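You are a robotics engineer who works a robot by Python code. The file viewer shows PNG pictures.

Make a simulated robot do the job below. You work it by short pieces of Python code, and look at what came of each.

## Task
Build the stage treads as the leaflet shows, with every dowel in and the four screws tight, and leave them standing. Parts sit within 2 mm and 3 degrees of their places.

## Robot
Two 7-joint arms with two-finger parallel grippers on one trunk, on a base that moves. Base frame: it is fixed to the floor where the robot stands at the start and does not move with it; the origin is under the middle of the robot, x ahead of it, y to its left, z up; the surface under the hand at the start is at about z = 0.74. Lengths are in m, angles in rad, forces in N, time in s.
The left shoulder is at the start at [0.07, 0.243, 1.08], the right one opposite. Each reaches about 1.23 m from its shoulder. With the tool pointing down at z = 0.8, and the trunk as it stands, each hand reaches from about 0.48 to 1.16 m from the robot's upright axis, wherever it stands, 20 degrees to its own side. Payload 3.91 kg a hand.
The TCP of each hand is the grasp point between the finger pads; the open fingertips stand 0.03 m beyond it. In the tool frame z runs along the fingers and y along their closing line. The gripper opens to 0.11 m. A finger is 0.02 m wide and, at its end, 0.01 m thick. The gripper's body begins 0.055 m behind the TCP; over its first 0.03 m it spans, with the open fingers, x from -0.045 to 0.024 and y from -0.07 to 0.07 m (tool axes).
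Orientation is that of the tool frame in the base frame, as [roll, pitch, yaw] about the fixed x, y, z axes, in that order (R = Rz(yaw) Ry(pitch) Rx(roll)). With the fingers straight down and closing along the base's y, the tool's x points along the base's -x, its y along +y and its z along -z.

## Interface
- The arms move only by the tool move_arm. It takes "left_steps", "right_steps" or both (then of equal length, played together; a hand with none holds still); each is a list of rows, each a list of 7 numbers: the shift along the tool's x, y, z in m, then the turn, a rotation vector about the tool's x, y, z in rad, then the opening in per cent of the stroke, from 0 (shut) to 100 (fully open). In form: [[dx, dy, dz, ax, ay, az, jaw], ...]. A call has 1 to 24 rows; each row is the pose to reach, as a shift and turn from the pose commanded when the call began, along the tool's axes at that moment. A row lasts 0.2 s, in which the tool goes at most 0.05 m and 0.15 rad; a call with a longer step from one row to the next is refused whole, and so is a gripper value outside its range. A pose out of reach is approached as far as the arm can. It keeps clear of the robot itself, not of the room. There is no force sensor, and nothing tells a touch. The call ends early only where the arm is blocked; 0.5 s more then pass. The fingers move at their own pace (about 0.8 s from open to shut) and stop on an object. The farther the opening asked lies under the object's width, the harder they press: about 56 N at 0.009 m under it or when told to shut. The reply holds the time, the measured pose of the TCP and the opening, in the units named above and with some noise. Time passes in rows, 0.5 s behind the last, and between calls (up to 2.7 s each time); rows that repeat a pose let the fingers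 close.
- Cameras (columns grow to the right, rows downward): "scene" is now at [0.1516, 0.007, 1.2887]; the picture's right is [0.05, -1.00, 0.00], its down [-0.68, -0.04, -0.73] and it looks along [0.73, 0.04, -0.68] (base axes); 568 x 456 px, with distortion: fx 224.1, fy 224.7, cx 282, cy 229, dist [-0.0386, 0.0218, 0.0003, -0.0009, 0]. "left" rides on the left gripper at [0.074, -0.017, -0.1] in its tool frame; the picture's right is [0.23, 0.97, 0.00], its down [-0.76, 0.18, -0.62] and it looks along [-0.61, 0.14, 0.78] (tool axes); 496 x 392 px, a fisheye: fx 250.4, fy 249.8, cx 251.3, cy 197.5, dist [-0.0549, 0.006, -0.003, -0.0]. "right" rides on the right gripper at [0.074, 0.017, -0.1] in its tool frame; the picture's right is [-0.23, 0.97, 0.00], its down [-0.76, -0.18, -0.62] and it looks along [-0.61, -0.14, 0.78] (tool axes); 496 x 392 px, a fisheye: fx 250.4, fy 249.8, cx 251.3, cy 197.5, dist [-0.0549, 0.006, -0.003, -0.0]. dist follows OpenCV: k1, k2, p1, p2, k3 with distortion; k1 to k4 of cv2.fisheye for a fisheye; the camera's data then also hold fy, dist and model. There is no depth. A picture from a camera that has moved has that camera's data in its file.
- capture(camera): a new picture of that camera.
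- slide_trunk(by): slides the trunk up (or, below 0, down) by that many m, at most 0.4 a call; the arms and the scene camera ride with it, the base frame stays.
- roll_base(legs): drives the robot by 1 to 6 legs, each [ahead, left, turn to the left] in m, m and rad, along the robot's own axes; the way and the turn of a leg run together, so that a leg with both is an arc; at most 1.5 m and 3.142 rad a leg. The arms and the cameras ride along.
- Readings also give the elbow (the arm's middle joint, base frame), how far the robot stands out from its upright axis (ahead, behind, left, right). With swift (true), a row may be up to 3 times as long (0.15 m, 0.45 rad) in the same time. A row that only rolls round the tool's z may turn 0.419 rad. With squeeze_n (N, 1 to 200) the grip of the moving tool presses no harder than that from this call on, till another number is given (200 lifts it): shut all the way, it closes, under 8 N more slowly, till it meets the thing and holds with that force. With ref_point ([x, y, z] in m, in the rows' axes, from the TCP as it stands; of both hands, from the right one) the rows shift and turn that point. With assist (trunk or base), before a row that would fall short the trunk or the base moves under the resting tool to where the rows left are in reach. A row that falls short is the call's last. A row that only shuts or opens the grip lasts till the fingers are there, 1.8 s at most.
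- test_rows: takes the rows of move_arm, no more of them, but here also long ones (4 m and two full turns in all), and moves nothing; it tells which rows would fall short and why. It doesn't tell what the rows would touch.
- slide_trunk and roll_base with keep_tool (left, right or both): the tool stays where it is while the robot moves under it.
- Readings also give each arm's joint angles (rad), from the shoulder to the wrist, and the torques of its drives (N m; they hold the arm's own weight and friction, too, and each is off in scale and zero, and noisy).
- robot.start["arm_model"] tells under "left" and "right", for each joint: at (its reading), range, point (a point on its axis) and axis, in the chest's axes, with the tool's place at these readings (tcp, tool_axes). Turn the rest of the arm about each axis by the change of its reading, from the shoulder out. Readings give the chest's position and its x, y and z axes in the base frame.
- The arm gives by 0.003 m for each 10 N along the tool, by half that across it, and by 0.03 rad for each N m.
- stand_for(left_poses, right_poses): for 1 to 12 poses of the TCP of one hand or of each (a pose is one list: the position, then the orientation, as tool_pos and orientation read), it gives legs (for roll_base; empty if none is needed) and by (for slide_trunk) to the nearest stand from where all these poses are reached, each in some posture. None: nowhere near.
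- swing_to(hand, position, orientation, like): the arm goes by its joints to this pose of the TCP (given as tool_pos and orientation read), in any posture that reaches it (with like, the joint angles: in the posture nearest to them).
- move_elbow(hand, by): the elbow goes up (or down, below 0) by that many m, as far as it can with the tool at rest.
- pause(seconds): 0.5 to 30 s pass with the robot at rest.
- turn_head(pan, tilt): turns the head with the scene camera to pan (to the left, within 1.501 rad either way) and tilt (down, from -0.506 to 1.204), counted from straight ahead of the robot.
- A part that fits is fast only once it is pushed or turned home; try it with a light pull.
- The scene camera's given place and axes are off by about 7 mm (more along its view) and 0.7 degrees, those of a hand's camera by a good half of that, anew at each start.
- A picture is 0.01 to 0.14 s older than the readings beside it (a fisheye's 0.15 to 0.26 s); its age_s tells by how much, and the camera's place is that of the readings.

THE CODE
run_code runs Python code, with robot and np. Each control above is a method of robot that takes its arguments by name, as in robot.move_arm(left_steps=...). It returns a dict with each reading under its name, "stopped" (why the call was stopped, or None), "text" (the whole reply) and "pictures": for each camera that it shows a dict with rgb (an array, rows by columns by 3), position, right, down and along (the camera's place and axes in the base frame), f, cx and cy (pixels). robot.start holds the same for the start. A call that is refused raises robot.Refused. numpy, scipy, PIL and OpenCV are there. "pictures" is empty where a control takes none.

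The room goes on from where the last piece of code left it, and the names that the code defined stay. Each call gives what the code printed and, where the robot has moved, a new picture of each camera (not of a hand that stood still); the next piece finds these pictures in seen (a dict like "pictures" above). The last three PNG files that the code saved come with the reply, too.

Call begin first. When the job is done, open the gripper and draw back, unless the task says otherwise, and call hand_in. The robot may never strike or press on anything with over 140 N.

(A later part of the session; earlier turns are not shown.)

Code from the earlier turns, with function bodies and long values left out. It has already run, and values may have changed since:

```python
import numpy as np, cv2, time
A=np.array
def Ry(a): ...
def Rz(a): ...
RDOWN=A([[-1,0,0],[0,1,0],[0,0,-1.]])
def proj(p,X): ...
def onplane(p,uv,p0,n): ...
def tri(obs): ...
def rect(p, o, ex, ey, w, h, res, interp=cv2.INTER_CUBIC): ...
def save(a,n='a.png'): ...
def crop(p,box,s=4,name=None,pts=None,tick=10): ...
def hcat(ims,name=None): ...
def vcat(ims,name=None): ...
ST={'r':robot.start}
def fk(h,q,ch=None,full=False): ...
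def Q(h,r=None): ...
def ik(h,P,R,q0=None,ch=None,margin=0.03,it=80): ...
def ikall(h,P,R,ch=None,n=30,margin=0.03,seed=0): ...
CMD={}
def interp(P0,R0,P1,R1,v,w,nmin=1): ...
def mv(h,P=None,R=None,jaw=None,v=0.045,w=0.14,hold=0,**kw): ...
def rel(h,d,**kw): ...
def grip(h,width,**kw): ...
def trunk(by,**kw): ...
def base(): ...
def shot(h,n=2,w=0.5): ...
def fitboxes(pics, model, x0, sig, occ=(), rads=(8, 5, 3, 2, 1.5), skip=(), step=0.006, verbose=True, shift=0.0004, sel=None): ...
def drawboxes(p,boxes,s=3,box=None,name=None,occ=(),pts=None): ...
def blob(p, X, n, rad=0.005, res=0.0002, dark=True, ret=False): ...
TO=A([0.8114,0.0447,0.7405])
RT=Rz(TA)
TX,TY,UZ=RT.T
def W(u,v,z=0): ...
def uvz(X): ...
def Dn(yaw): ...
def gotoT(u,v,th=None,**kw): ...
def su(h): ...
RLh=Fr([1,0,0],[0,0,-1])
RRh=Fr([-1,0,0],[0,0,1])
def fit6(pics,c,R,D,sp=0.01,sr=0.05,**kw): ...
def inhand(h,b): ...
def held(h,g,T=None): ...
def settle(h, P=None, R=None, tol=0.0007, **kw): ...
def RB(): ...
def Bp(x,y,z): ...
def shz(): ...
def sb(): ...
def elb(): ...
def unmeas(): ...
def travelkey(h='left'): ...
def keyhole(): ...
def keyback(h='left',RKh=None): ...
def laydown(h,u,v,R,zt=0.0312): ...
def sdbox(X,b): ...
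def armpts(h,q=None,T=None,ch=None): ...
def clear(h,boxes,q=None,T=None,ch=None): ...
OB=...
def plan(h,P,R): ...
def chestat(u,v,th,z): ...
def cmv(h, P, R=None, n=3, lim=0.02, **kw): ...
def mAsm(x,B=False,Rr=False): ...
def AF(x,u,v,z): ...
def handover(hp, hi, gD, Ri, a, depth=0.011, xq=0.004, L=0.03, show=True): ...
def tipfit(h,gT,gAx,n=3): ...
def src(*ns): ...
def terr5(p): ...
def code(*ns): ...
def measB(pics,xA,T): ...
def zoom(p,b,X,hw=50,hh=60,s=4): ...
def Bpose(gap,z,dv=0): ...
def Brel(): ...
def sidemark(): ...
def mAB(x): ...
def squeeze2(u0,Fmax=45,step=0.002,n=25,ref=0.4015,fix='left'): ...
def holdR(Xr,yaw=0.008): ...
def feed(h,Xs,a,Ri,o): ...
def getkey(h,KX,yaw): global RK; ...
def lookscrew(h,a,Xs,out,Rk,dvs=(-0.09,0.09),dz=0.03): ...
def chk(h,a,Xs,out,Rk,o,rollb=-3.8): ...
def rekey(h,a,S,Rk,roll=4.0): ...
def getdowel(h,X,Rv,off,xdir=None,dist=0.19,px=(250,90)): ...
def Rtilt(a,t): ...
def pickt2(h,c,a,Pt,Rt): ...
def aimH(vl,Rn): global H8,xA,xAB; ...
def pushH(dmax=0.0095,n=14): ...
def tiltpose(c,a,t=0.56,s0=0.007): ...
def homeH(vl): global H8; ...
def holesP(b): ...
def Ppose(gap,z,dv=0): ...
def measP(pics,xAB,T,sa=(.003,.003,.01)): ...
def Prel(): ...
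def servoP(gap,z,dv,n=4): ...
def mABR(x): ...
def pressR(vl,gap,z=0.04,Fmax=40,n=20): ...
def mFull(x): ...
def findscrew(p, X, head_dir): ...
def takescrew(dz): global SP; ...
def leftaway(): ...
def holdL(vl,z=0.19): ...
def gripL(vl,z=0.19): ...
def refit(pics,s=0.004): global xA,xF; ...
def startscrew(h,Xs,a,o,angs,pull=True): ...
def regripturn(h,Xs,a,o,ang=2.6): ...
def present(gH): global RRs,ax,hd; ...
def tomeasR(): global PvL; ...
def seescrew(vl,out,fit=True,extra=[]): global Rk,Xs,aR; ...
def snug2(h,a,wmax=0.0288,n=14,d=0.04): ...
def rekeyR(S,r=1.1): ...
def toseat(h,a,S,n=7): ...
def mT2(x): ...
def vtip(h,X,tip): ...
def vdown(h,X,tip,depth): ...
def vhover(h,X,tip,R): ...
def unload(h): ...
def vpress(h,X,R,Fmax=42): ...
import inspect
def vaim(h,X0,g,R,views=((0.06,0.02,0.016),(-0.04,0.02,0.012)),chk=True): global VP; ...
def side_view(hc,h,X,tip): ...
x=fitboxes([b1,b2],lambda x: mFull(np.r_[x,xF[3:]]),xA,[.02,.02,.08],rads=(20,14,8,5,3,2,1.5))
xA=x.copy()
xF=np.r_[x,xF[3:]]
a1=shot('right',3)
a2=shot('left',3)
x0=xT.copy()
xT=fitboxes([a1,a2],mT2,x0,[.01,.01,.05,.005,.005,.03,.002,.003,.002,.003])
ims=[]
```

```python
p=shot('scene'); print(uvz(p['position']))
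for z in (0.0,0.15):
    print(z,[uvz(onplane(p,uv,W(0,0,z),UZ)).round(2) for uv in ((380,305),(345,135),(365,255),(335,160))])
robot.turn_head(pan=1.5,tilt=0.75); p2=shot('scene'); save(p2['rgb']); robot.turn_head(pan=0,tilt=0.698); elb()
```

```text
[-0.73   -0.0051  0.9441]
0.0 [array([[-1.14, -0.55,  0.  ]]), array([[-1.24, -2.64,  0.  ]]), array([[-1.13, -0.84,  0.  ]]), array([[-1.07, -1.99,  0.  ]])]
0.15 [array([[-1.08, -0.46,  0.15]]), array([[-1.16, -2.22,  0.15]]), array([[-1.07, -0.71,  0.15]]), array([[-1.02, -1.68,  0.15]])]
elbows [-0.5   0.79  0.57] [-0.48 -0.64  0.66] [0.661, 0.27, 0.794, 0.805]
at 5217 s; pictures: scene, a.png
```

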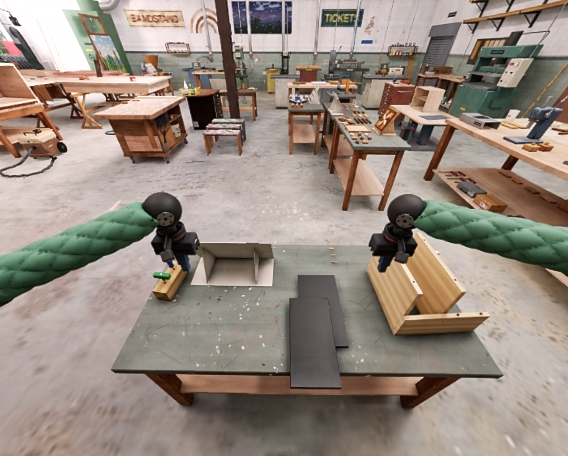

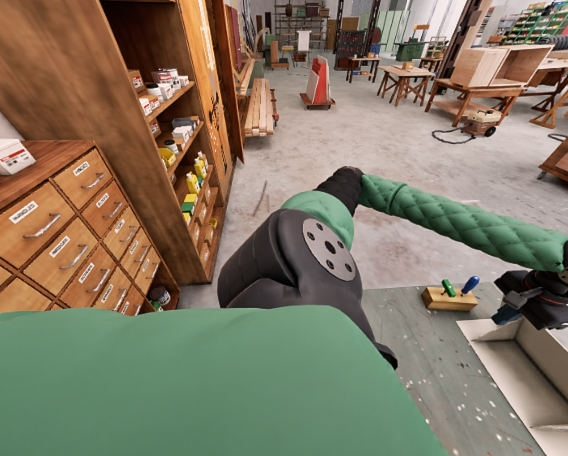

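```python
def standtest(h,P,R,bu,bv,sz,n=14,show=True):
    b=base(); sh=W(bu,bv)-np.r_[b[:2],0]; sh[2]=sz-shz()
    boxes={k:(c-sh,r,d) for k,(c,r,d) in OB.items()}; out=[]
    for q in ikall(h,P-sh,R,n=n):
        Pq,Rq,pts,axs=fk(h,q,None,True); c=clear(h,boxes,q); m=min(v[1] for k,v in c.items() if k in('upper','fore','wrist'))
        out.append((q,uvz(pts[3]+sh),m))
    if show:
        for q,e,m in out[:8]: print('  q',q.round(2),'elb',e.round(2),'clr',m)
    return out
Pg=W(-0.392,-0.03,0.028)
for h,bv in (('right',0.55),('right',0.75),('left',-0.65)):
    for nm,R in (('x=-v',RLh),('x=+v',RLh@Rz(np.pi))):
        print(h,bv,nm); standtest(h,Pg,R,-0.8,bv,1.3)
```

```text
right 0.55 x=-v
  q [ 0.7   1.46 -2.04  1.95 -1.41 -1.39  1.08] elb [-0.68 -0.23  0.48] clr 0.066
  q [ 0.69 -0.27  2.02  1.95 -2.15  1.97 -0.18] elb [-0.41  0.43  0.14] clr 0.066
  q [-0.86  0.62  0.27  1.95 -2.41 -0.4   1.51] elb [-1.03 -0.02  0.25] clr 0.066
  q [ 0.62 -0.3   1.96  1.95 -2.09  1.91 -0.14] elb [-0.43  0.44  0.13] clr 0.066
  q [ 0.56 -0.32  1.89  1.95 -2.03  1.85 -0.1 ] elb [-0.46  0.45  0.11] clr 0.066
  q [ 0.54 -0.33  1.87  1.95 -2.02  1.83 -0.09] elb [-0.47  0.45  0.11] clr 0.066
right 0.55 x=+v
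  q [-0.7   0.26  0.5   1.95 -0.62  0.37  2.67] elb [-1.04  0.15  0.14] clr 0.066
  q [-0.92  0.84  0.14  1.95 -2.01 -0.59 -1.93] elb [-0.99 -0.1   0.31] clr 0.066
  q [ 0.42  1.47 -1.74  1.95 -1.43 -1.36 -2.06] elb [-0.69 -0.23  0.47] clr 0.066
  q [-0.74  0.35  0.44  1.95  2.83 -0.33 -0.73] elb [-1.04  0.11  0.17] clr 0.066
right 0.75 x=-v
  q [ 0.82  1.54 -2.15  1.62 -1.53 -1.33  1.49] elb [-0.7  -0.03  0.51] clr 0.066
  q [ 0.65  0.08  1.97  1.62 -2.26  1.96 -0.15] elb [-0.41  0.43  0.13] clr 0.066
  q [-0.42  0.26  0.87  1.62 -1.05  0.8  -0.05] elb [-0.92  0.34  0.08] clr 0.066
  q [ 0.58  0.06  1.9   1.62 -2.17  1.9  -0.1 ] elb [-0.44  0.44  0.11] clr 0.066
  q [-0.33  0.19  0.97  1.62 -1.21  0.92  0.02] elb [-0.88  0.37  0.06] clr 0.066
  q [ 0.33  0.01  1.64  1.62 -1.9   1.65  0.03] elb [-0.55  0.47  0.05] clr 0.066
right 0.75 x=+v
  q [ 1.19  1.53 -2.53  1.62  1.63  1.34  1.49] elb [-0.7  -0.03  0.52] clr 0.066
  q [-0.61  0.44  0.68  1.62 -0.6   0.6   2.81] elb [-0.98  0.25  0.15] clr 0.066
  q [ 0.92  1.54 -2.25  1.62 -1.52 -1.33 -1.65] elb [-0.7  -0.03  0.51] clr 0.066
  q [-0.69  0.53  0.59  1.62  2.83 -0.55 -0.55] elb [-0.99  0.21  0.19] clr 0.066
left -0.65 x=-v
  q [-0.68  0.32  0.52  1.89 -0.6   0.41  2.69] elb [-1.03 -0.22  0.14] clr 0.066
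  q [-0.91  0.89  0.15  1.89 -2.05 -0.61 -1.82] elb [-0.98  0.01  0.33] clr 0.066
  q [ 0.49  1.49 -1.8   1.89 -1.45 -1.33 -1.98] elb [-0.71  0.13  0.49] clr 0.066
  q [-0.72  0.4   0.46  1.89  2.83 -0.36 -0.69] elb [-1.04 -0.19  0.17] clr 0.066
left -0.65 x=+v
  q [ 0.29  1.49 -1.58  1.89 -1.47 -1.31  1.16] elb [-0.72  0.13  0.48] clr 0.066
  q [ 0.67 -0.22  1.99  1.89 -2.17  1.96 -0.16] elb [-0.41 -0.49  0.13] clr 0.066
  q [-0.88  0.76  0.23  1.89 -2.26 -0.49  1.46] elb [-1.01 -0.03  0.29] clr 0.066
  q [ 0.62 -0.24  1.93  1.89 -2.11  1.91 -0.12] elb [-0.43 -0.5   0.12] clr 0.066
  q [ 0.44 -0.29  1.74  1.89 -1.96  1.74 -0.03] elb [-0.51 -0.52  0.08] clr 0.066
  q [ 0.38 -0.29  1.67  1.89 -1.92  1.68 -0.01] elb [-0.54 -0.53  0.07] clr 0.066
at 5217 s; pictures: none, as the robot has not moved
```

```python
gotoT(-0.78,0.58,0); sb(); trunk(1.32-shz(),keep_tool='both'); elb()
OB['bench']=(W(-1.4,-1.0,-0.2),RT,A([0.64,3.0,0.8]))
def simpath(h,wps,n=4):
    q=Q(h); P0,R0=CMD[h]
    for P,R in wps:
        for p,r in interp(P0,R0,A(P,float),R,9,9,n):
            q,e=ik(h,p,r,q); c=clear(h,OB,q); m=min(c.items(),key=lambda x:x[1][1])
        print(q.round(2),'e %.4f'%e,m,'elb',uvz(fk(h,q,None,True)[2][3]).round(2)); P0,R0=A(P,float),R
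def Pit(t): return RT@Ry(-t)@RT.T@Dn(0)
print((RT.T@Pit(np.pi/2)).round(2))
simpath('right',[(W(-0.45,0.0,0.3),Dn(0)),(W(-0.47,-0.03,0.2),Pit(0.7)),(W(-0.48,-0.03,0.1),Pit(1.57)),(W(-0.48,-0.03,-0.03),Pit(1.57)),(W(-0.48,-0.03,0.028),RLh),(W(-0.39,-0.03,0.028),RLh),(W(-0.39,-0.03,0.4),RLh)])
```

```text
base uv [-0.781  0.584] th 0.014 shz 1.475
elbows [-0.44  1.28  0.46] [-0.45 -0.13  0.56] [0.663, 0.27, 0.789, 0.807]
[[-0. -0.  1.]
 [-0.  1.  0.]
 [-1.  0. -0.]]
[ 1.17  2.02 -1.53  2.42  1.44 -1.24  0.43] e 0.0000 ('body', ('T', 0.319)) elb [-0.89 -0.16  0.66]
[ 1.42  2.23 -2.13  2.39  0.67 -0.41  0.6 ] e 0.0000 ('body', ('T', 0.223)) elb [-1.01 -0.11  0.6 ]
[ 1.92  2.54 -2.54  2.09  0.37  0.41  0.47] e 0.0651 ('fore', ('bench', 0.11)) elb [-1.1   0.01  0.4 ]
[ 2.02  2.54 -2.54  1.91 -0.18  0.47  0.98] e 0.1561 ('fore', ('bench', 0.083)) elb [-1.08  0.01  0.36]
[ 1.97  2.54 -2.54  1.99  0.05  0.43 -0.8 ] e 0.1155 ('fore', ('bench', 0.096)) elb [-1.09  0.01  0.38]
[ 2.15  2.54 -2.54  1.97 -0.37  0.35 -0.39] e 0.1254 ('upper', ('bench', 0.049)) elb [-1.05  0.01  0.32]
[ 2.    2.52 -2.16  2.43  0.84 -0.07 -1.31] e 0.0000 ('upper', ('bench', 0.115)) elb [-1.08 -0.01  0.39]
at 5224 s; pictures: scene, right, left
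```

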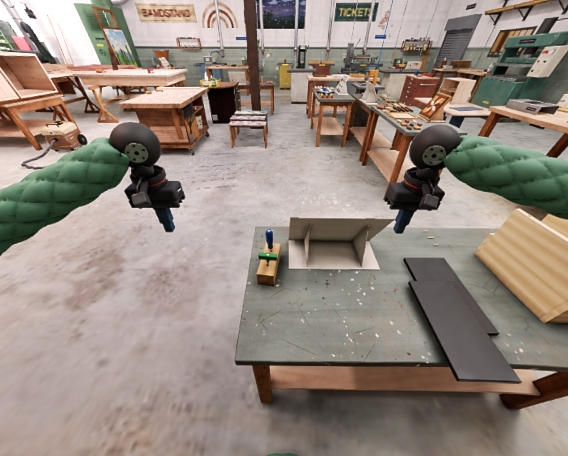

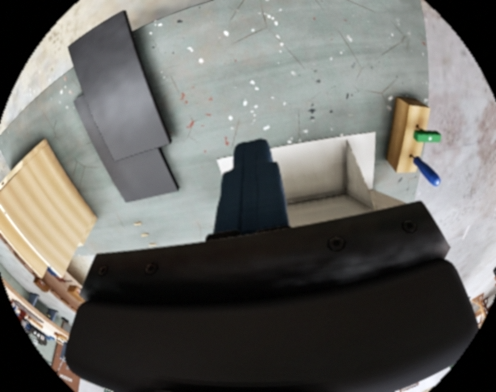

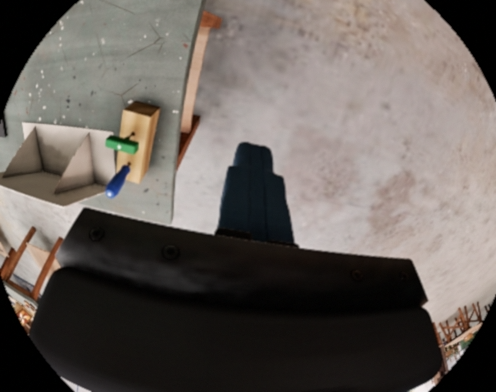

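```python
for uv in ((180,292),(160,312),(212,283),(232,178)): print(uv,uvz(onplane(p2,uv,W(0,0,-TO[2]),UZ)).round(2))
for z in (0.2,0.3,0.45): print(z,[uvz(onplane(p2,uv,W(0,0,z),UZ)).round(2) for uv in ((92,141),(0,205))])
su('right')
for P,R in ((W(-0.48,-0.03,0.12),Pit(np.pi/2)),(W(-0.48,-0.03,-0.03),Pit(np.pi/2)),(W(-0.48,-0.03,0.028),RLh),(W(-0.39,-0.03,0.028),RLh),(W(-0.39,-0.03,0.3),RLh)):
    q,e=ik('right',P,R,A([0.7,1.46,-2.04,1.95,-1.41,-1.39,-0.49 if R is not RLh else 1.08])); print(q.round(2),round(e,4),uvz(fk('right',q,None,True)[2][3]).round(2))
    for q in ikall('right',P,R,n=30):
        el=uvz(fk('right',q,None,True)[2][3])
        if el[0]>-0.85 and el[2]>0.35: print('    ',q.round(2),el.round(2))
```

```text
(180, 292) [[-1.55  1.25 -0.74]]
(160, 312) [[-1.67  1.07 -0.74]]
(212, 283) [[-1.29  1.32 -0.74]]
(232, 178) [[-1.3   3.12 -0.74]]
0.2 [array([[-2.28,  2.21,  0.2 ]]), array([[-2.25,  1.27,  0.2 ]])]
0.3 [array([[-2.07,  1.93,  0.3 ]]), array([[-2.05,  1.13,  0.3 ]])]
0.45 [array([[-1.76,  1.52,  0.45]]), array([[-1.74,  0.9 ,  0.45]])]
right uvz [-0.1802  0.288   0.4492] err mm [0. 0. 0.] deg [0. 0. 0.] w 0.0000 q [ 1.44  1.14 -1.28  2.23  1.63 -1.73  1.09]
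[ 1.88  2.54 -2.54  2.15 -2.49 -0.38 -2.97] 0.0552 [-1.11  0.01  0.42]
     [ 1.14  1.73 -2.53  2.08 -1.61 -1.35  2.72] [-0.78 -0.2   0.58]
     [ 2.94  1.48  1.83  2.08  1.63  1.53 -0.42] [-0.69 -0.2   0.59]
     [-1.09  1.76 -0.53  2.08  1.71  1.69 -0.41] [-0.62 -0.19  0.59]
     [ 2.15  1.41  2.54  2.08 -1.45 -1.66  2.73] [-0.63 -0.2   0.59]
     [ 1.15  1.74 -2.54  2.08 -1.61 -1.35  2.72] [-0.78 -0.2   0.58]
     [ 2.29  1.43  2.42  2.08  1.67  1.62 -0.42] [-0.65 -0.2   0.59]
[ 0.82  1.25 -2.54  1.58 -1.41 -1.76 -2.97] 0.1342 [-0.59 -0.17  0.43]
     [ 0.85  1.29 -2.53  1.78 -1.38 -1.73  2.78] [-0.6  -0.17  0.44]
     [ 2.94  1.76  1.87  1.78  1.56  1.47 -0.39] [-0.72 -0.18  0.44]
     [-0.76  1.28 -0.58  1.78  1.43  1.29 -0.38] [-0.8  -0.17  0.43]
     [ 2.4   1.85  2.54  1.78 -1.7  -1.3   2.76] [-0.8  -0.17  0.43]
     [ 0.86  1.29 -2.54  1.78 -1.38 -1.74  2.78] [-0.6  -0.17  0.44]
     [ 2.43  1.84  2.49  1.78  1.45  1.32 -0.38] [-0.79 -0.18  0.43]
[ 0.59  1.48 -2.13  1.9  -1.5  -1.56  1.16] 0.0 [-0.68 -0.19  0.5 ]
     [ 0.66  1.47 -2.21  1.9  -1.5  -1.57  1.16] [-0.67 -0.19  0.5 ]
     [ 2.94  1.65  1.86  1.9   1.59  1.49 -1.98] [-0.71 -0.2   0.5 ]
     [ 2.43  1.68  2.4   1.9   1.55  1.43 -1.98] [-0.74 -0.19  0.5 ]
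     [ 2.32  1.7   2.54  1.9  -1.61 -1.4   1.16] [-0.75 -0.19  0.49]
     [ 2.34  1.7   2.51  1.9   1.54  1.41 -1.98] [-0.75 -0.19  0.49]
[ 0.67  1.46 -2.06  1.87 -1.44 -1.42  1.16] 0.0 [-0.66 -0.19  0.49]
     [ 0.7   1.46 -2.09  1.87 -1.44 -1.42  1.16] [-0.66 -0.19  0.49]
     [ 2.94  1.68  2.03  1.87  1.64  1.32 -1.99] [-0.71 -0.19  0.48]
     [ 2.5   1.74  2.54  1.87  1.58  1.23 -1.99] [-0.75 -0.19  0.47]
     [ 1.08  1.41 -2.53  1.87 -1.39 -1.5   1.17] [-0.62 -0.19  0.5 ]
     [ 2.5   1.74  2.54  1.87  1.58  1.23 -1.99] [-0.75 -0.19  0.47]
[ 0.84  1.99 -1.87  2.33 -1.45 -1.    1.14] 0.0 [-0.85 -0.17  0.7 ]
     [ 2.93  1.12  2.01  2.33  1.82  1.45 -1.91] [-0.65 -0.16  0.78]
     [ 2.19  0.8   2.36  2.33  2.05  1.98 -1.71] [-0.4  -0.06  0.77]
     [ 2.46  0.96  2.27  2.33  1.93  1.74 -1.82] [-0.51 -0.12  0.79]
     [ 2.19  0.8   2.35  2.33 -1.1  -1.97  1.43] [-0.4  -0.06  0.77]
     [ 2.38  0.92  2.3   2.33  1.96  1.81 -1.79] [-0.48 -0.1   0.78]
at 5224 s; pictures: none, as the robot has not moved
```

```python
robot.turn_head(pan=-1.5,tilt=0.6); p3=shot('scene'); robot.turn_head(pan=0,tilt=0.698)
pts=A([W(u,v,-TO[2]) for u in (-1.1,-1.3,-1.5) for v in np.arange(-1.0,0.61,0.2)])
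crop(p3,(0,0,568,456),2,pts=proj(p3,pts)).save('a.png')
print(uvz(p3['position']))
```

```text
[-0.7121  0.4892  0.8027]
at 5228 s; pictures: scene, a.png
```

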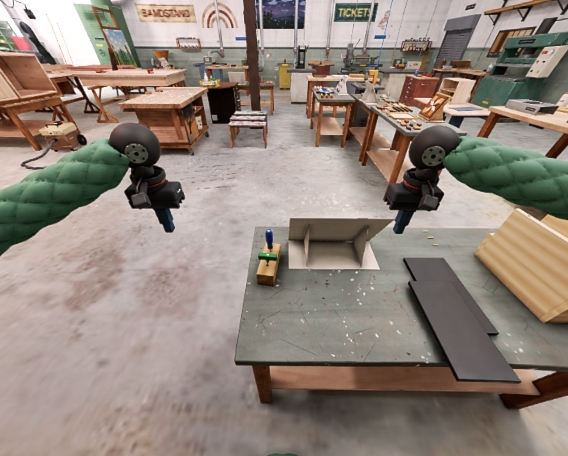

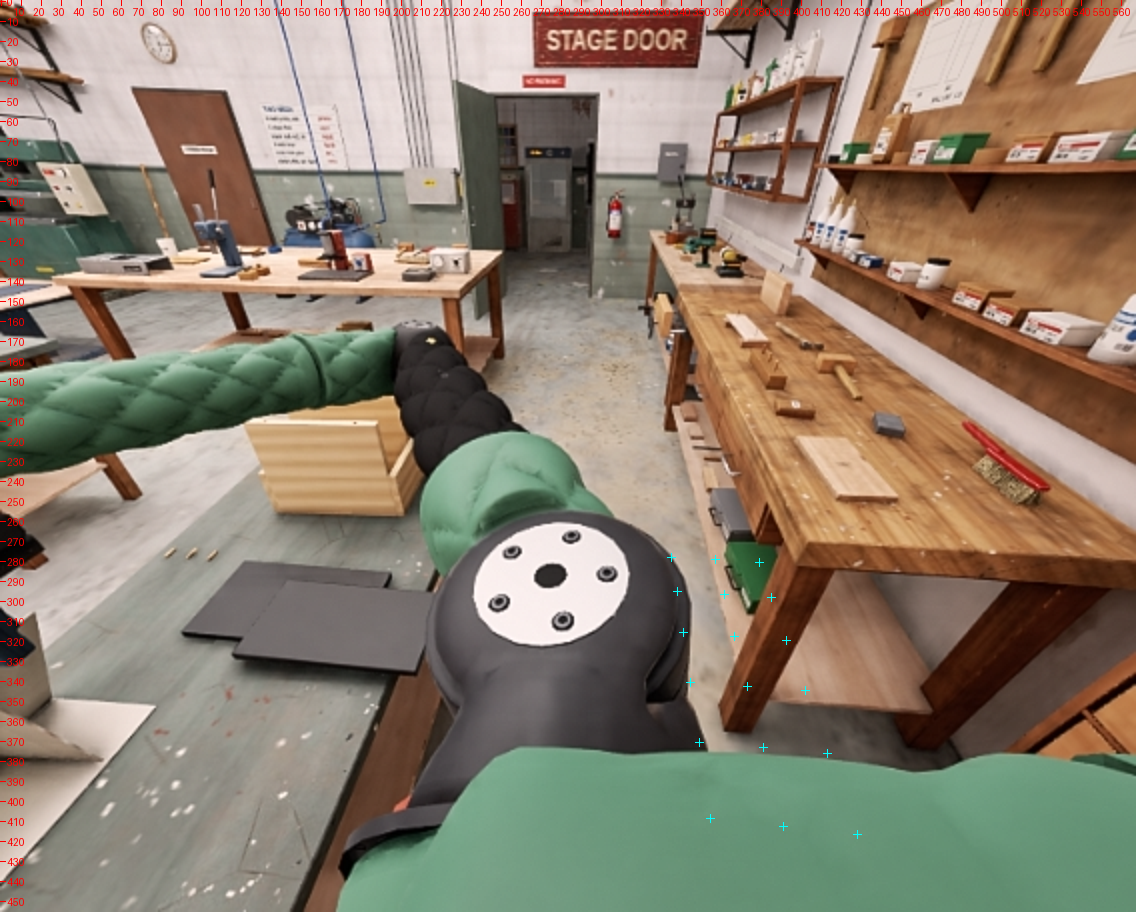

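```python
print([uvz(onplane(p3,(401,272),W(0,0,z),UZ)).round(2) for z in (0.1,0.15)], uvz(onplane(p3,(362,362),W(0,0,-TO[2]),UZ)).round(2), uvz(onplane(p3,(505,378),W(0,0,0.3),UZ)).round(2))
OB['bench']=(W(-1.55,-1.15,-0.25),RT,A([0.85,2.0,1.0])); OB['cab']=(W(-1.75,0.65,-0.1),RT,A([0.5,1.3,1.3])); OB['shelf']=(W(-1.55,1.9,0.3),RT,A([0.55,1.3,2.1]))
def good(h,P,R,bu,bv,sz):
    o=standtest(h,P,R,bu,bv,sz,n=20,show=False); o=[x for x in o if abs(x[0][2])<2.2 and x[0][0]>0 and x[0][2]<0]
    for q,e,m in o[:4]: print('  q',q.round(2),'elb',e.round(2),'clr',m)
for h,bv in (('right',0.3),('left',0.2)):
    for nm,R in (('x=-v',RLh),('x=+v',RLh@Rz(np.pi)),('camdown',Pit(np.pi/2))):
        print(h,bv,nm); good(h,Pg if nm!='camdown' else W(-0.48,-0.03,-0.03),R,-1.12,bv,1.2)
```

```text
[array([[-1.18, -0.25,  0.1 ]]), array([[-1.15, -0.2 ,  0.15]])] [[-1.19 -0.26 -0.74]] [[-1.15  0.25  0.3 ]]
right 0.3 x=-v
  q [ 1.11  1.04 -1.93  1.96 -0.82 -1.22  0.61] elb [-0.78 -0.39  0.31] clr 0.066
right 0.3 x=+v
  q [ 0.17  0.9  -0.72  1.96 -0.93 -0.77 -2.97] elb [-0.96 -0.35  0.11] clr 0.058
  q [ 0.45  1.02 -1.11  1.96 -0.91 -0.94 -2.79] elb [-0.89 -0.39  0.19] clr 0.066
right 0.3 camdown
  q [ 0.61  1.09 -1.52  2.   -1.03 -1.18  2.11] elb [-0.88 -0.4   0.23] clr 0.116
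  q [ 1.04  1.04 -2.05  2.   -0.94 -1.36  2.24] elb [-0.79 -0.39  0.29] clr 0.16
left 0.2 x=-v
  q [ 0.36 -0.04 -1.01  1.55 -1.17 -1.04  2.91] elb [-0.85  0.39 -0.04] clr 0.066
  q [ 1.19  0.01 -2.02  1.55 -0.35 -1.69 -2.71] elb [-0.56  0.42  0.25] clr 0.066
  q [ 1.05  0.06 -1.85  1.55 -0.51 -1.63 -2.86] elb [-0.59  0.44  0.19] clr 0.066
  q [ 0.03 -0.37 -0.56  1.55  1.59  0.56 -0.38] elb [-1.01  0.23 -0.04] clr 0.066
left 0.2 x=+v
  q [ 0.03 -0.37 -0.56  1.55 -1.55 -0.56 -0.38] elb [-1.01  0.23 -0.04] clr 0.066
  q [ 0.03 -0.37 -0.56  1.55  1.6   0.56  2.76] elb [-1.01  0.23 -0.04] clr 0.066
  q [ 0.03 -0.37 -0.56  1.55 -1.55 -0.56 -0.38] elb [-1.01  0.23 -0.04] clr 0.066
left 0.2 camdown
  q [ 0.78  0.09 -1.72  1.59 -0.79 -1.62  1.73] elb [-0.67  0.46  0.07] clr 0.16
  q [ 1.08 -0.01 -2.07  1.59 -0.44 -1.81  2.01] elb [-0.58  0.41  0.19] clr 0.16
at 5228 s; pictures: none, as the robot has not moved
```

```python
gotoT(-0.8,0.33,0); gotoT(-1.1,0.33,0); sb(); elb()
cmv('right',W(-0.45,-0.03,0.3),Dn(0),jaw=100)
trunk(1.22-shz(),keep_tool='both'); elb()
simpath('right',[(W(-0.45,-0.03,0.2),Pit(0.7)),(W(-0.47,-0.03,0.1),Pit(1.57)),(W(-0.47,-0.03,-0.03),Pit(1.57))])
cmv('right',W(-0.45,-0.03,0.2),Pit(0.7)); elb()
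```

```text
base uv [-1.096  0.327] th 0.014 shz 1.320
elbows [-0.77  1.03  0.47] [-0.76 -0.39  0.56] [0.661, 0.27, 0.789, 0.807]
right clear {} q [ 1.27  1.2  -1.38  2.09  1.43 -1.54  0.91]
elbows [-0.74  1.03  0.43] [-0.79 -0.4   0.45] [0.704, 0.27, 0.785, 0.822]
[ 1.14  1.33 -1.42  2.31  0.66 -1.12  1.2 ] e 0.0000 ('upper', ('bench', 0.195)) elb [-0.87 -0.43  0.42]
[ 0.7   1.26 -1.51  2.19 -0.91 -1.15  2.04] e 0.0000 ('body', ('T', 0.124)) elb [-0.88 -0.41  0.33]
[ 0.61  1.12 -1.56  1.96 -1.07 -1.19  2.19] e 0.0000 ('body', ('T', 0.117)) elb [-0.86 -0.38  0.26]
right clear {} q [ 1.11  1.35 -1.39  2.33  0.66 -1.12  1.2 ]
elbows [-0.74  1.02  0.43] [-0.87 -0.43  0.42] [0.671, 0.27, 0.784, 0.847]
at 5243 s; pictures: scene, right, left
```

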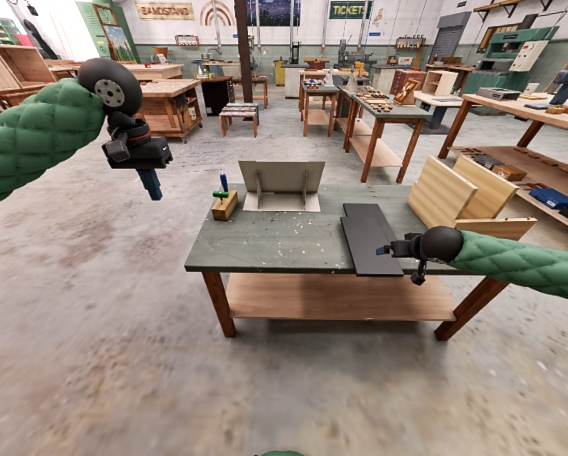

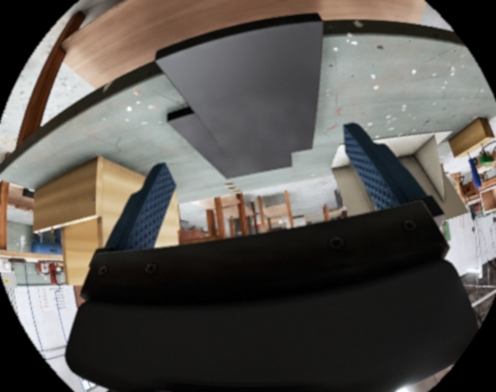

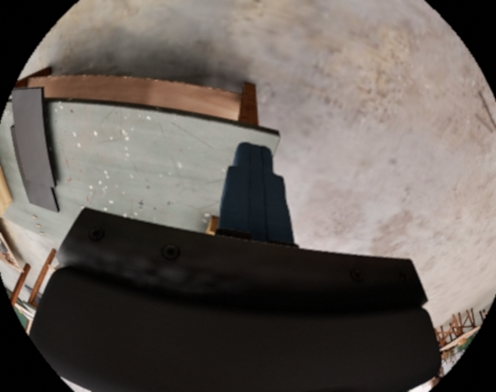

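```python
cmv('right',W(-0.47,-0.03,0.1),Pit(np.pi/2)); cmv('right',W(-0.46,-0.03,-0.02),Pit(np.pi/2)); u1=shot('right',4)
cmv('right',W(-0.41,-0.03,-0.05),Pit(np.pi/2),n=2); u2=shot('right',4)
def gam(p,g=0.5):
    q=dict(p); q['rgb']=(255*(np.asarray(p['rgb'],float)/255)**g).clip(0,255).astype(np.uint8); return q
vcat([crop(gam(p),(100,60,400,260),3) for p in (u1,u2)],'a.png');
```

```text
right clear {} q [ 0.7   1.27 -1.5   2.22 -0.92 -1.16  2.04]
right clear {} q [ 0.61  1.14 -1.54  1.99 -1.06 -1.18  2.17]
right clear {'body': ('T', 0.062)} q [ 0.64  1.06 -1.54  1.86 -1.06 -1.13  2.21]
at 5251 s; pictures: scene, right, a.png
```

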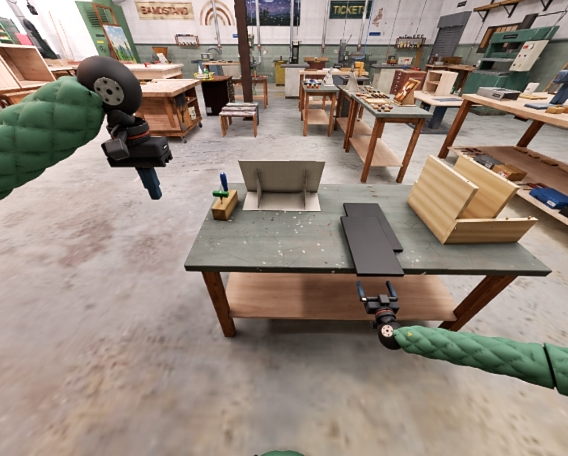

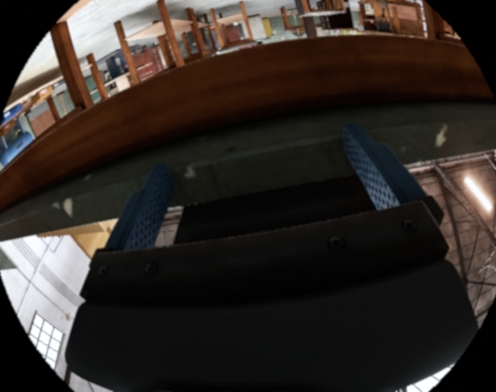

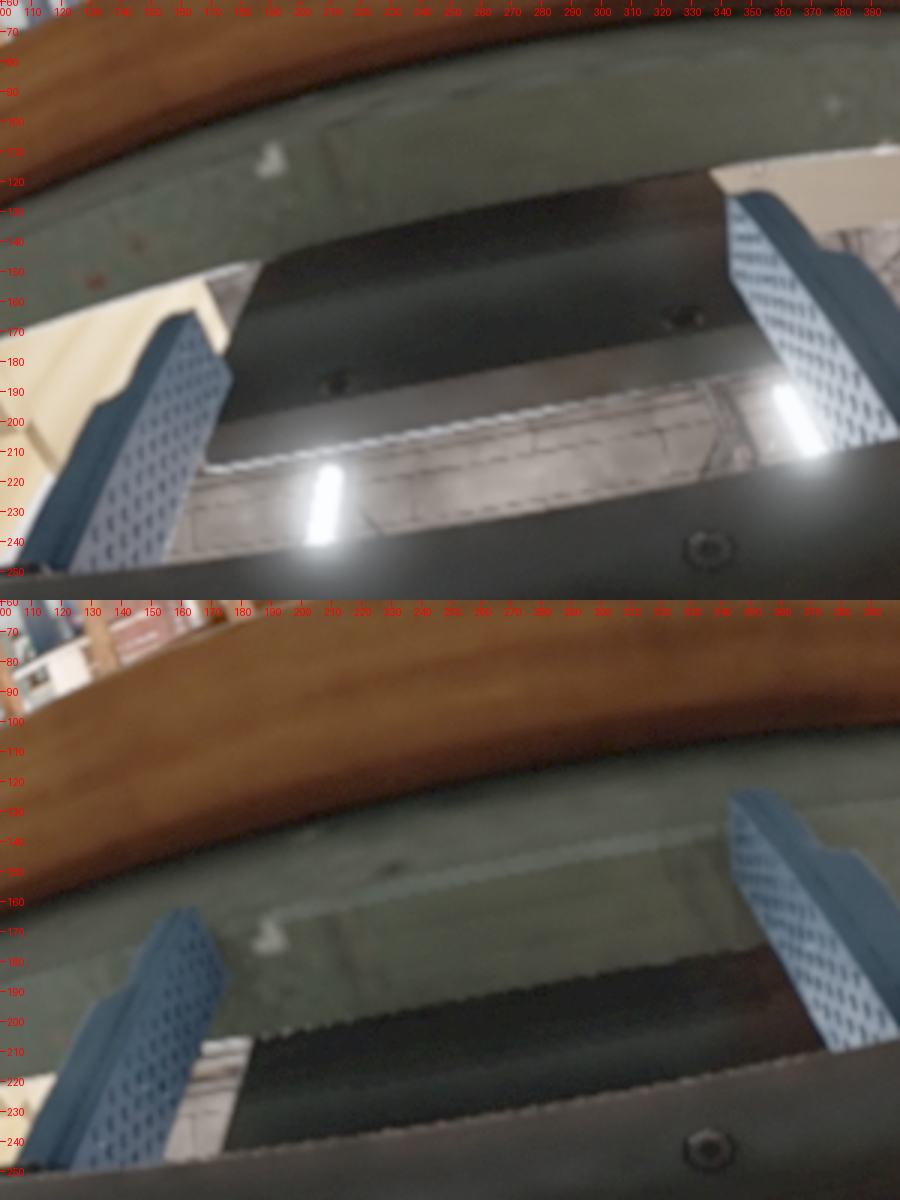

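```python
cmv('right',W(-0.47,-0.03,-0.03),Pit(np.pi/2),n=1)
U=[]
for P in (W(-0.475,-0.03,-0.03),W(-0.45,-0.08,-0.005),W(-0.45,0.02,-0.005)):
    mv('right',P); U.append(shot('right',6))
bT=fit6([gam(p) for p in U+[u1]],*mT2(xT)[0][:2],A([0.359,0.179,0.018]),sp=0.003,sr=0.01,rads=(5,3,2,1.5))
c,R,D=bT; ims=[]
for p in U+[u1]:
    ims.append(rect(gam(p),c-R[:,2]*0.009-R[:,0]*0.165,R[:,1],R[:,0],0.2,0.05,0.0002,0.01) if False else None)
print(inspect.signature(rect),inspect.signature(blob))
vcat([drawboxes(gam(p),[bT],3,box=(100,110,400,240)) for p in U],'a.png');
```

```text
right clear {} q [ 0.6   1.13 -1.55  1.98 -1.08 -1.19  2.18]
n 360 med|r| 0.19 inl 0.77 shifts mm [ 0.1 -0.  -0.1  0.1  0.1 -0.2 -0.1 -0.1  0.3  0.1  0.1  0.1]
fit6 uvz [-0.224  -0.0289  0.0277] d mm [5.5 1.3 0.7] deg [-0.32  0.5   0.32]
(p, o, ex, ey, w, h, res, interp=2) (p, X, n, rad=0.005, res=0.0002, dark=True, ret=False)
at 5256 s; pictures: scene, right, a.png
```

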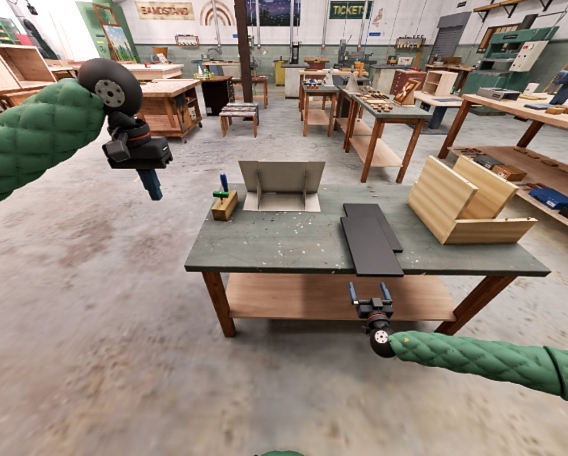

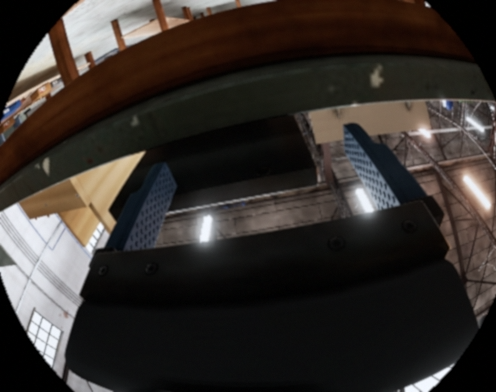

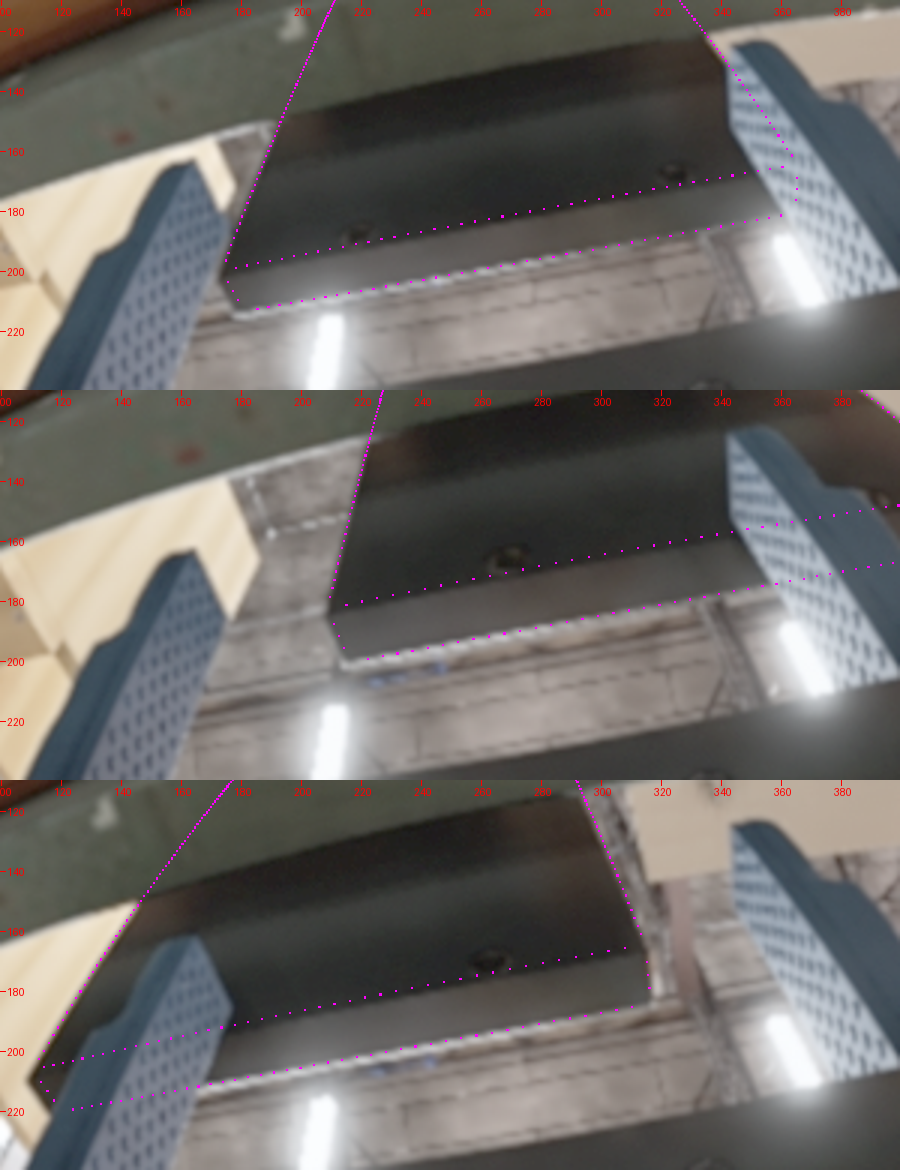

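```python
Ha,e=tri([(U[0],(219,187.3)),(U[1],(269.3,165.3)),(u1,(212.5,187.5))]); print('hole -v',uvz(Ha),np.round(e,2))
Hb,e=tri([(U[0],(324.3,167)),(U[2],(263,170)),(u1,(328,165))]); print('hole +v',uvz(Hb),np.round(e,2))
zz=0.018
for nm,p,uv in (('Ha',U[0],(219,187.3)),('Ha',U[1],(269.3,165.3)),('Hb',U[0],(324.3,167)),('Hb',U[2],(263,170)),('c-',U[0],(173,202.5)),('c-',U[1],(208.7,185)),('c-',U[2],(109,210)),('c+',U[2],(315.5,167.5)),('e-',U[1],(215,155)),('e+',U[2],(308,148))):
    print(nm,uvz(onplane(p,uv,W(0,0,zz),UZ)).round(4))
```

```text
hole -v [-0.4012 -0.0726  0.0185] [[ 0.17  0.07]
 [ 0.28  0.77]
 [-0.42 -0.75]]
hole +v [-0.4012  0.0223  0.0179] [[ 0.91  0.51]
 [-0.1  -0.52]
 [-0.91 -0.08]]
Ha [[-0.4017 -0.0726  0.018 ]]
Ha [[-0.4009 -0.0727  0.018 ]]
Hb [[-0.4002  0.0217  0.018 ]]
Hb [[-0.4019  0.0223  0.018 ]]
c- [[-0.4113 -0.1163  0.018 ]]
c- [[-0.4109 -0.1173  0.018 ]]
c- [[-0.4128 -0.1139  0.018 ]]
c+ [[-0.4108  0.0591  0.018 ]]
e- [[-0.3663 -0.118   0.018 ]]
e+ [[-0.3817  0.0594  0.018 ]]
at 5256 s; pictures: none, as the robot has not moved
```

```python
DT1=A([0.359,0.177,0.018]); bT=(W(-0.411+0.1795,-0.029,0.027),RT.copy(),DT1); OB['T']=bT
cmv('right',W(-0.49,-0.06,0.0),Pit(np.pi/2),n=1); cmv('right',W(-0.49,-0.15,0.15),Pit(1.2)); cmv('right',W(-0.42,-0.3,0.3),Pit(0.3))
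gotoT(-1.1,0.22,0); sb(); elb()
RLo=RLh@Rz(np.pi)
simpath('left',[(W(-0.42,0.2,0.3),Dn(0)),(W(-0.45,0.1,0.2),Pit(0.8)),(W(-0.47,-0.03,0.12),Pit(np.pi/2)),(W(-0.47,-0.03,0.1),RLo),(W(-0.47,-0.03,0.028),RLo),(W(-0.39,-0.03,0.028),RLo),(W(-0.39,-0.03,0.3),RLo)])
```

```text
right clear {} q [ 0.61  1.22 -1.57  2.05 -1.08 -1.18  2.21]
right clear {} q [ 0.78  1.58 -1.42  2.3  -0.41 -0.78  1.88]
right clear {} q [ 0.98  1.53 -0.95  1.91  1.44 -1.32  0.4 ]
base uv [-1.107  0.216] th 0.015 shz 1.221
elbows [-0.75  0.92  0.43] [-0.97 -0.56  0.47] [0.694, 0.27, 0.783, 0.862]
[ 1.27  0.43 -1.2   1.89  1.38 -1.88  1.36] e 0.0000 ('body', ('T', 0.326)) elb [-0.55  0.66  0.35]
[ 1.24  0.31 -1.56  2.07  0.45 -1.73  1.64] e 0.0000 ('body', ('T', 0.208)) elb [-0.54  0.6   0.31]
[ 1.21 -0.01 -1.97  1.77 -0.35 -1.89  1.88] e 0.0000 ('body', ('T', 0.129)) elb [-0.54  0.43  0.28]
[ 1.52 -0.23 -2.31  1.74  0.11 -1.93  0.77] e 0.0000 ('body', ('T', 0.114)) elb [-0.52  0.32  0.43]
[ 1.41 -0.26 -2.38  1.63  0.07 -1.91  0.81] e 0.0000 ('body', ('T', 0.114)) elb [-0.53  0.31  0.38]
[ 1.43 -0.23 -2.39  1.51  0.07 -1.76  0.81] e 0.0000 ('body', ('T', 0.034)) elb [-0.52  0.32  0.38]
[ 1.8  -0.11 -2.13  1.83  0.25 -1.78  0.63] e 0.0000 ('body', ('T', 0.195)) elb [-0.51  0.38  0.59]
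at 5266 s; pictures: scene, right, left
```

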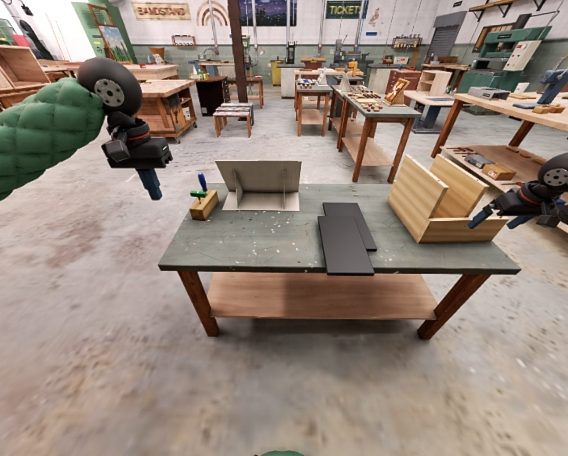

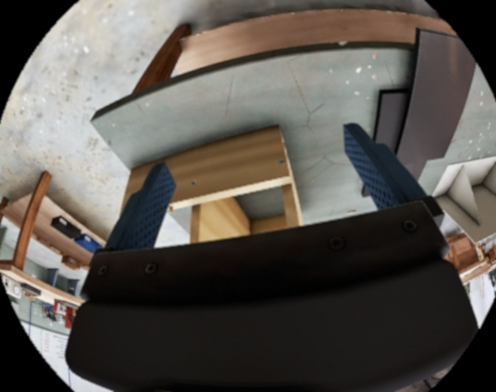

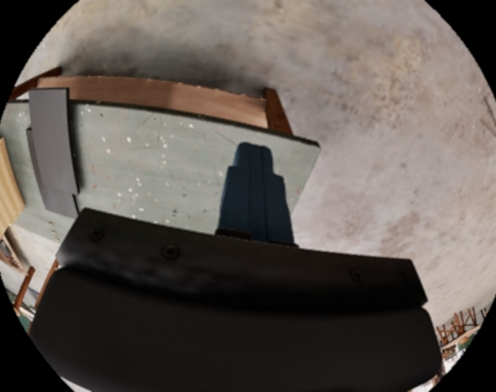

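```python
cmv('left',W(-0.42,0.2,0.3),Dn(0),jaw=55); cmv('left',W(-0.45,0.1,0.2),Pit(0.8)); cmv('left',W(-0.46,-0.03,0.13),Pit(np.pi/2)); cmv('left',W(-0.46,-0.03,0.1),RLo); l1=shot('left',3)
cmv('left',W(-0.46,-0.029,0.028),RLo,n=1); l2=shot('left',3)
cmv('right',W(-0.3,-0.22,0.22),Dn(0.5)); r1=shot('right',3)
x=fitboxes([l1,l2,r1],lambda x:[(W(x[0],x[1],0.027+x[3]),RT@Rz(x[2]),A([x[4],x[5],0.018])),mT2(xT)[1]],[-0.2305,-0.029,0,0,0.359,0.177],[.004,.004,.02,.001,.002,.002],rads=(5,3,2,1.5)); print(x)
bT=(W(x[0],x[1],0.027),RT@Rz(x[2]),DT1); OB['T']=bT; su('left')
vcat([drawboxes(p,[bT],2) for p in (l2,r1)],'a.png');
```

```text
left clear {} q [ 1.44  0.48 -1.39  1.92  1.49 -1.71  1.41]
left clear {} q [ 1.4   0.3  -1.71  2.09  0.55 -1.67  1.8 ]
left clear {} q [ 1.36 -0.06 -2.07  1.79 -0.18 -1.93  2.02]
left clear {} q [ 1.39 -0.12 -2.17  1.74 -0.1  -1.94  0.57]
left clear {} q [ 1.19 -0.06 -2.11  1.64 -0.32 -1.87  0.47]
right clear {} q [ 1.1   1.03 -1.04  1.69  1.34 -1.7   0.1 ]
n 651 med|r| 0.19 inl 0.87 shifts mm [0.  0.2 0.1 0.  0.  0.2 0.1 0.4 0. ]
[-0.2293 -0.0326 -0.0059  0.0007  0.3591  0.1789]
left uvz [-0.457  -0.0279  0.0299] err mm [3.  1.1 1.9] deg [-0.    0.07  0.1 ] w 0.0603 q [ 1.2  -0.06 -2.11  1.65 -0.32 -1.87  0.47]
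at 5285 s; pictures: scene, right, left, a.png
```

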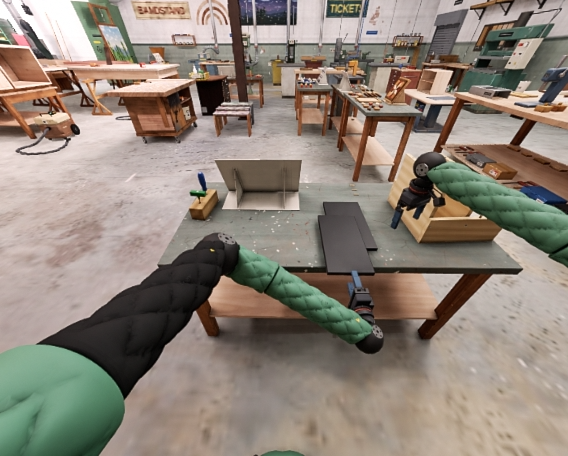

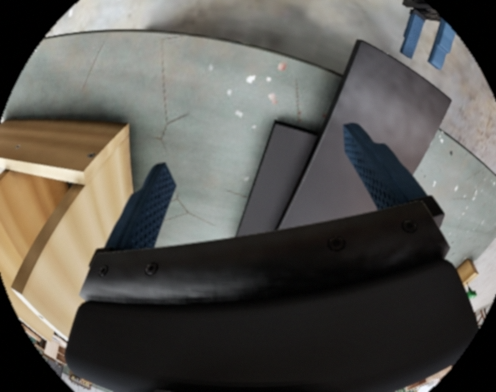

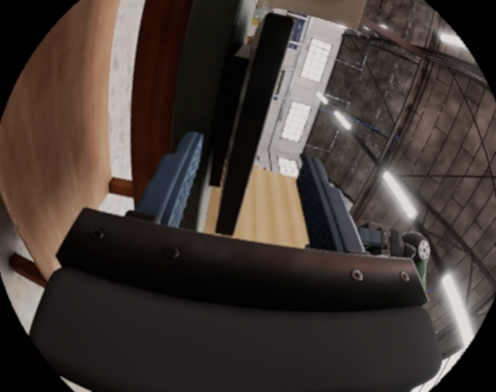

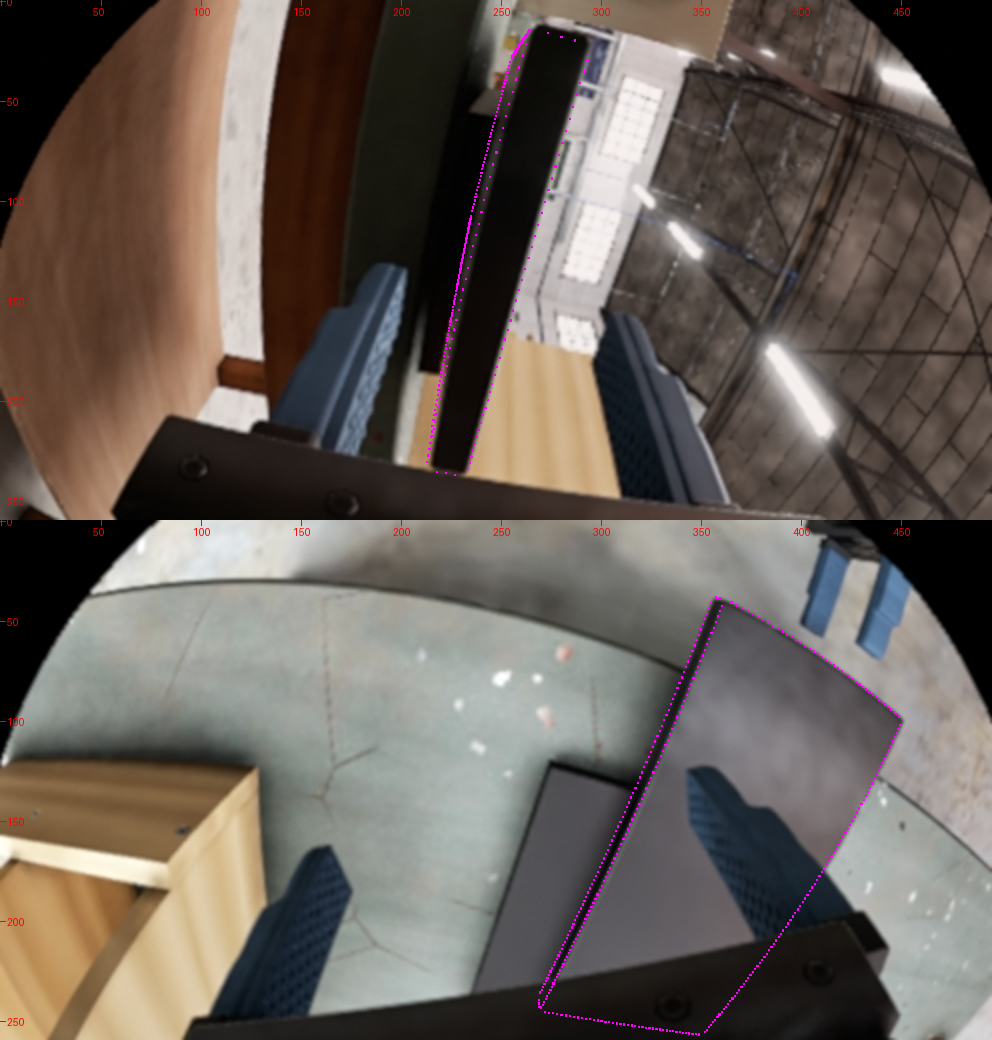

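```python
cmv('right',W(-0.3,-0.3,0.36),Dn(0.5),n=1)
settle('left',W(-0.44,-0.0316,0.028),RLo); mv('left',W(-0.3945,-0.0316,0.028),v=0.015); su('left')
grip('left',0); su('left'); assert 0.015<ST['r']['left_gripper_width']<0.02
gT=inhand('left',bT); OB.pop('T')
rel('left',UZ*0.02,v=0.005); rel('left',UZ*0.06,v=0.01); su('left')
e1=shot('right',3); e2=shot('left',3); e3=shot('scene',2)
b=fit6([e1,e2],*held('left',gT),sp=0.004,sr=0.04); print(inhand('left',b))
vcat([drawboxes(e1,[b],2),drawboxes(e2,[b],2)],'a.png');
```

```text
right clear {} q [ 1.27  1.1  -1.    1.62  1.44 -1.87 -0.02]
left uvz [-0.3947 -0.0314  0.0283] err mm [-0.2  0.2  0.3] deg [-0.    0.07  0.21] w 0.0603 q [ 1.21 -0.05 -2.08  1.55 -0.31 -1.76  0.48]
left uvz [-0.3962 -0.032   0.0267] err mm [-1.7 -0.4 -1.3] deg [0.11 0.18 0.21] w 0.0177 q [ 1.22 -0.06 -2.09  1.55 -0.3  -1.76  0.48]
left uvz [-0.3954 -0.0325  0.1073] err mm [-0.9 -0.9 -0.7] deg [ 0.06  0.01 -0.19] w 0.0177 q [ 1.3  -0.03 -2.02  1.67 -0.25 -1.8   0.41]
n 229 med|r| 0.32 inl 0.79 shifts mm [-0.1  0.   0.1  0.1 -0.  -0.1]
fit6 uvz [-0.23   -0.0331  0.1063] d mm [-0.7 -0.5 -0.7] deg [ 0.43 -0.2  -0.48]
(array([-0.0015, -0.0017,  0.1645]), array([[-0.0143,  0.9999, -0.0075],
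       [ 0.0035,  0.0075,  1.    ],
       [ 0.9999,  0.0143, -0.0036]]), array([0.359, 0.177, 0.018]))
at 5297 s; pictures: scene, right, left, a.png
```

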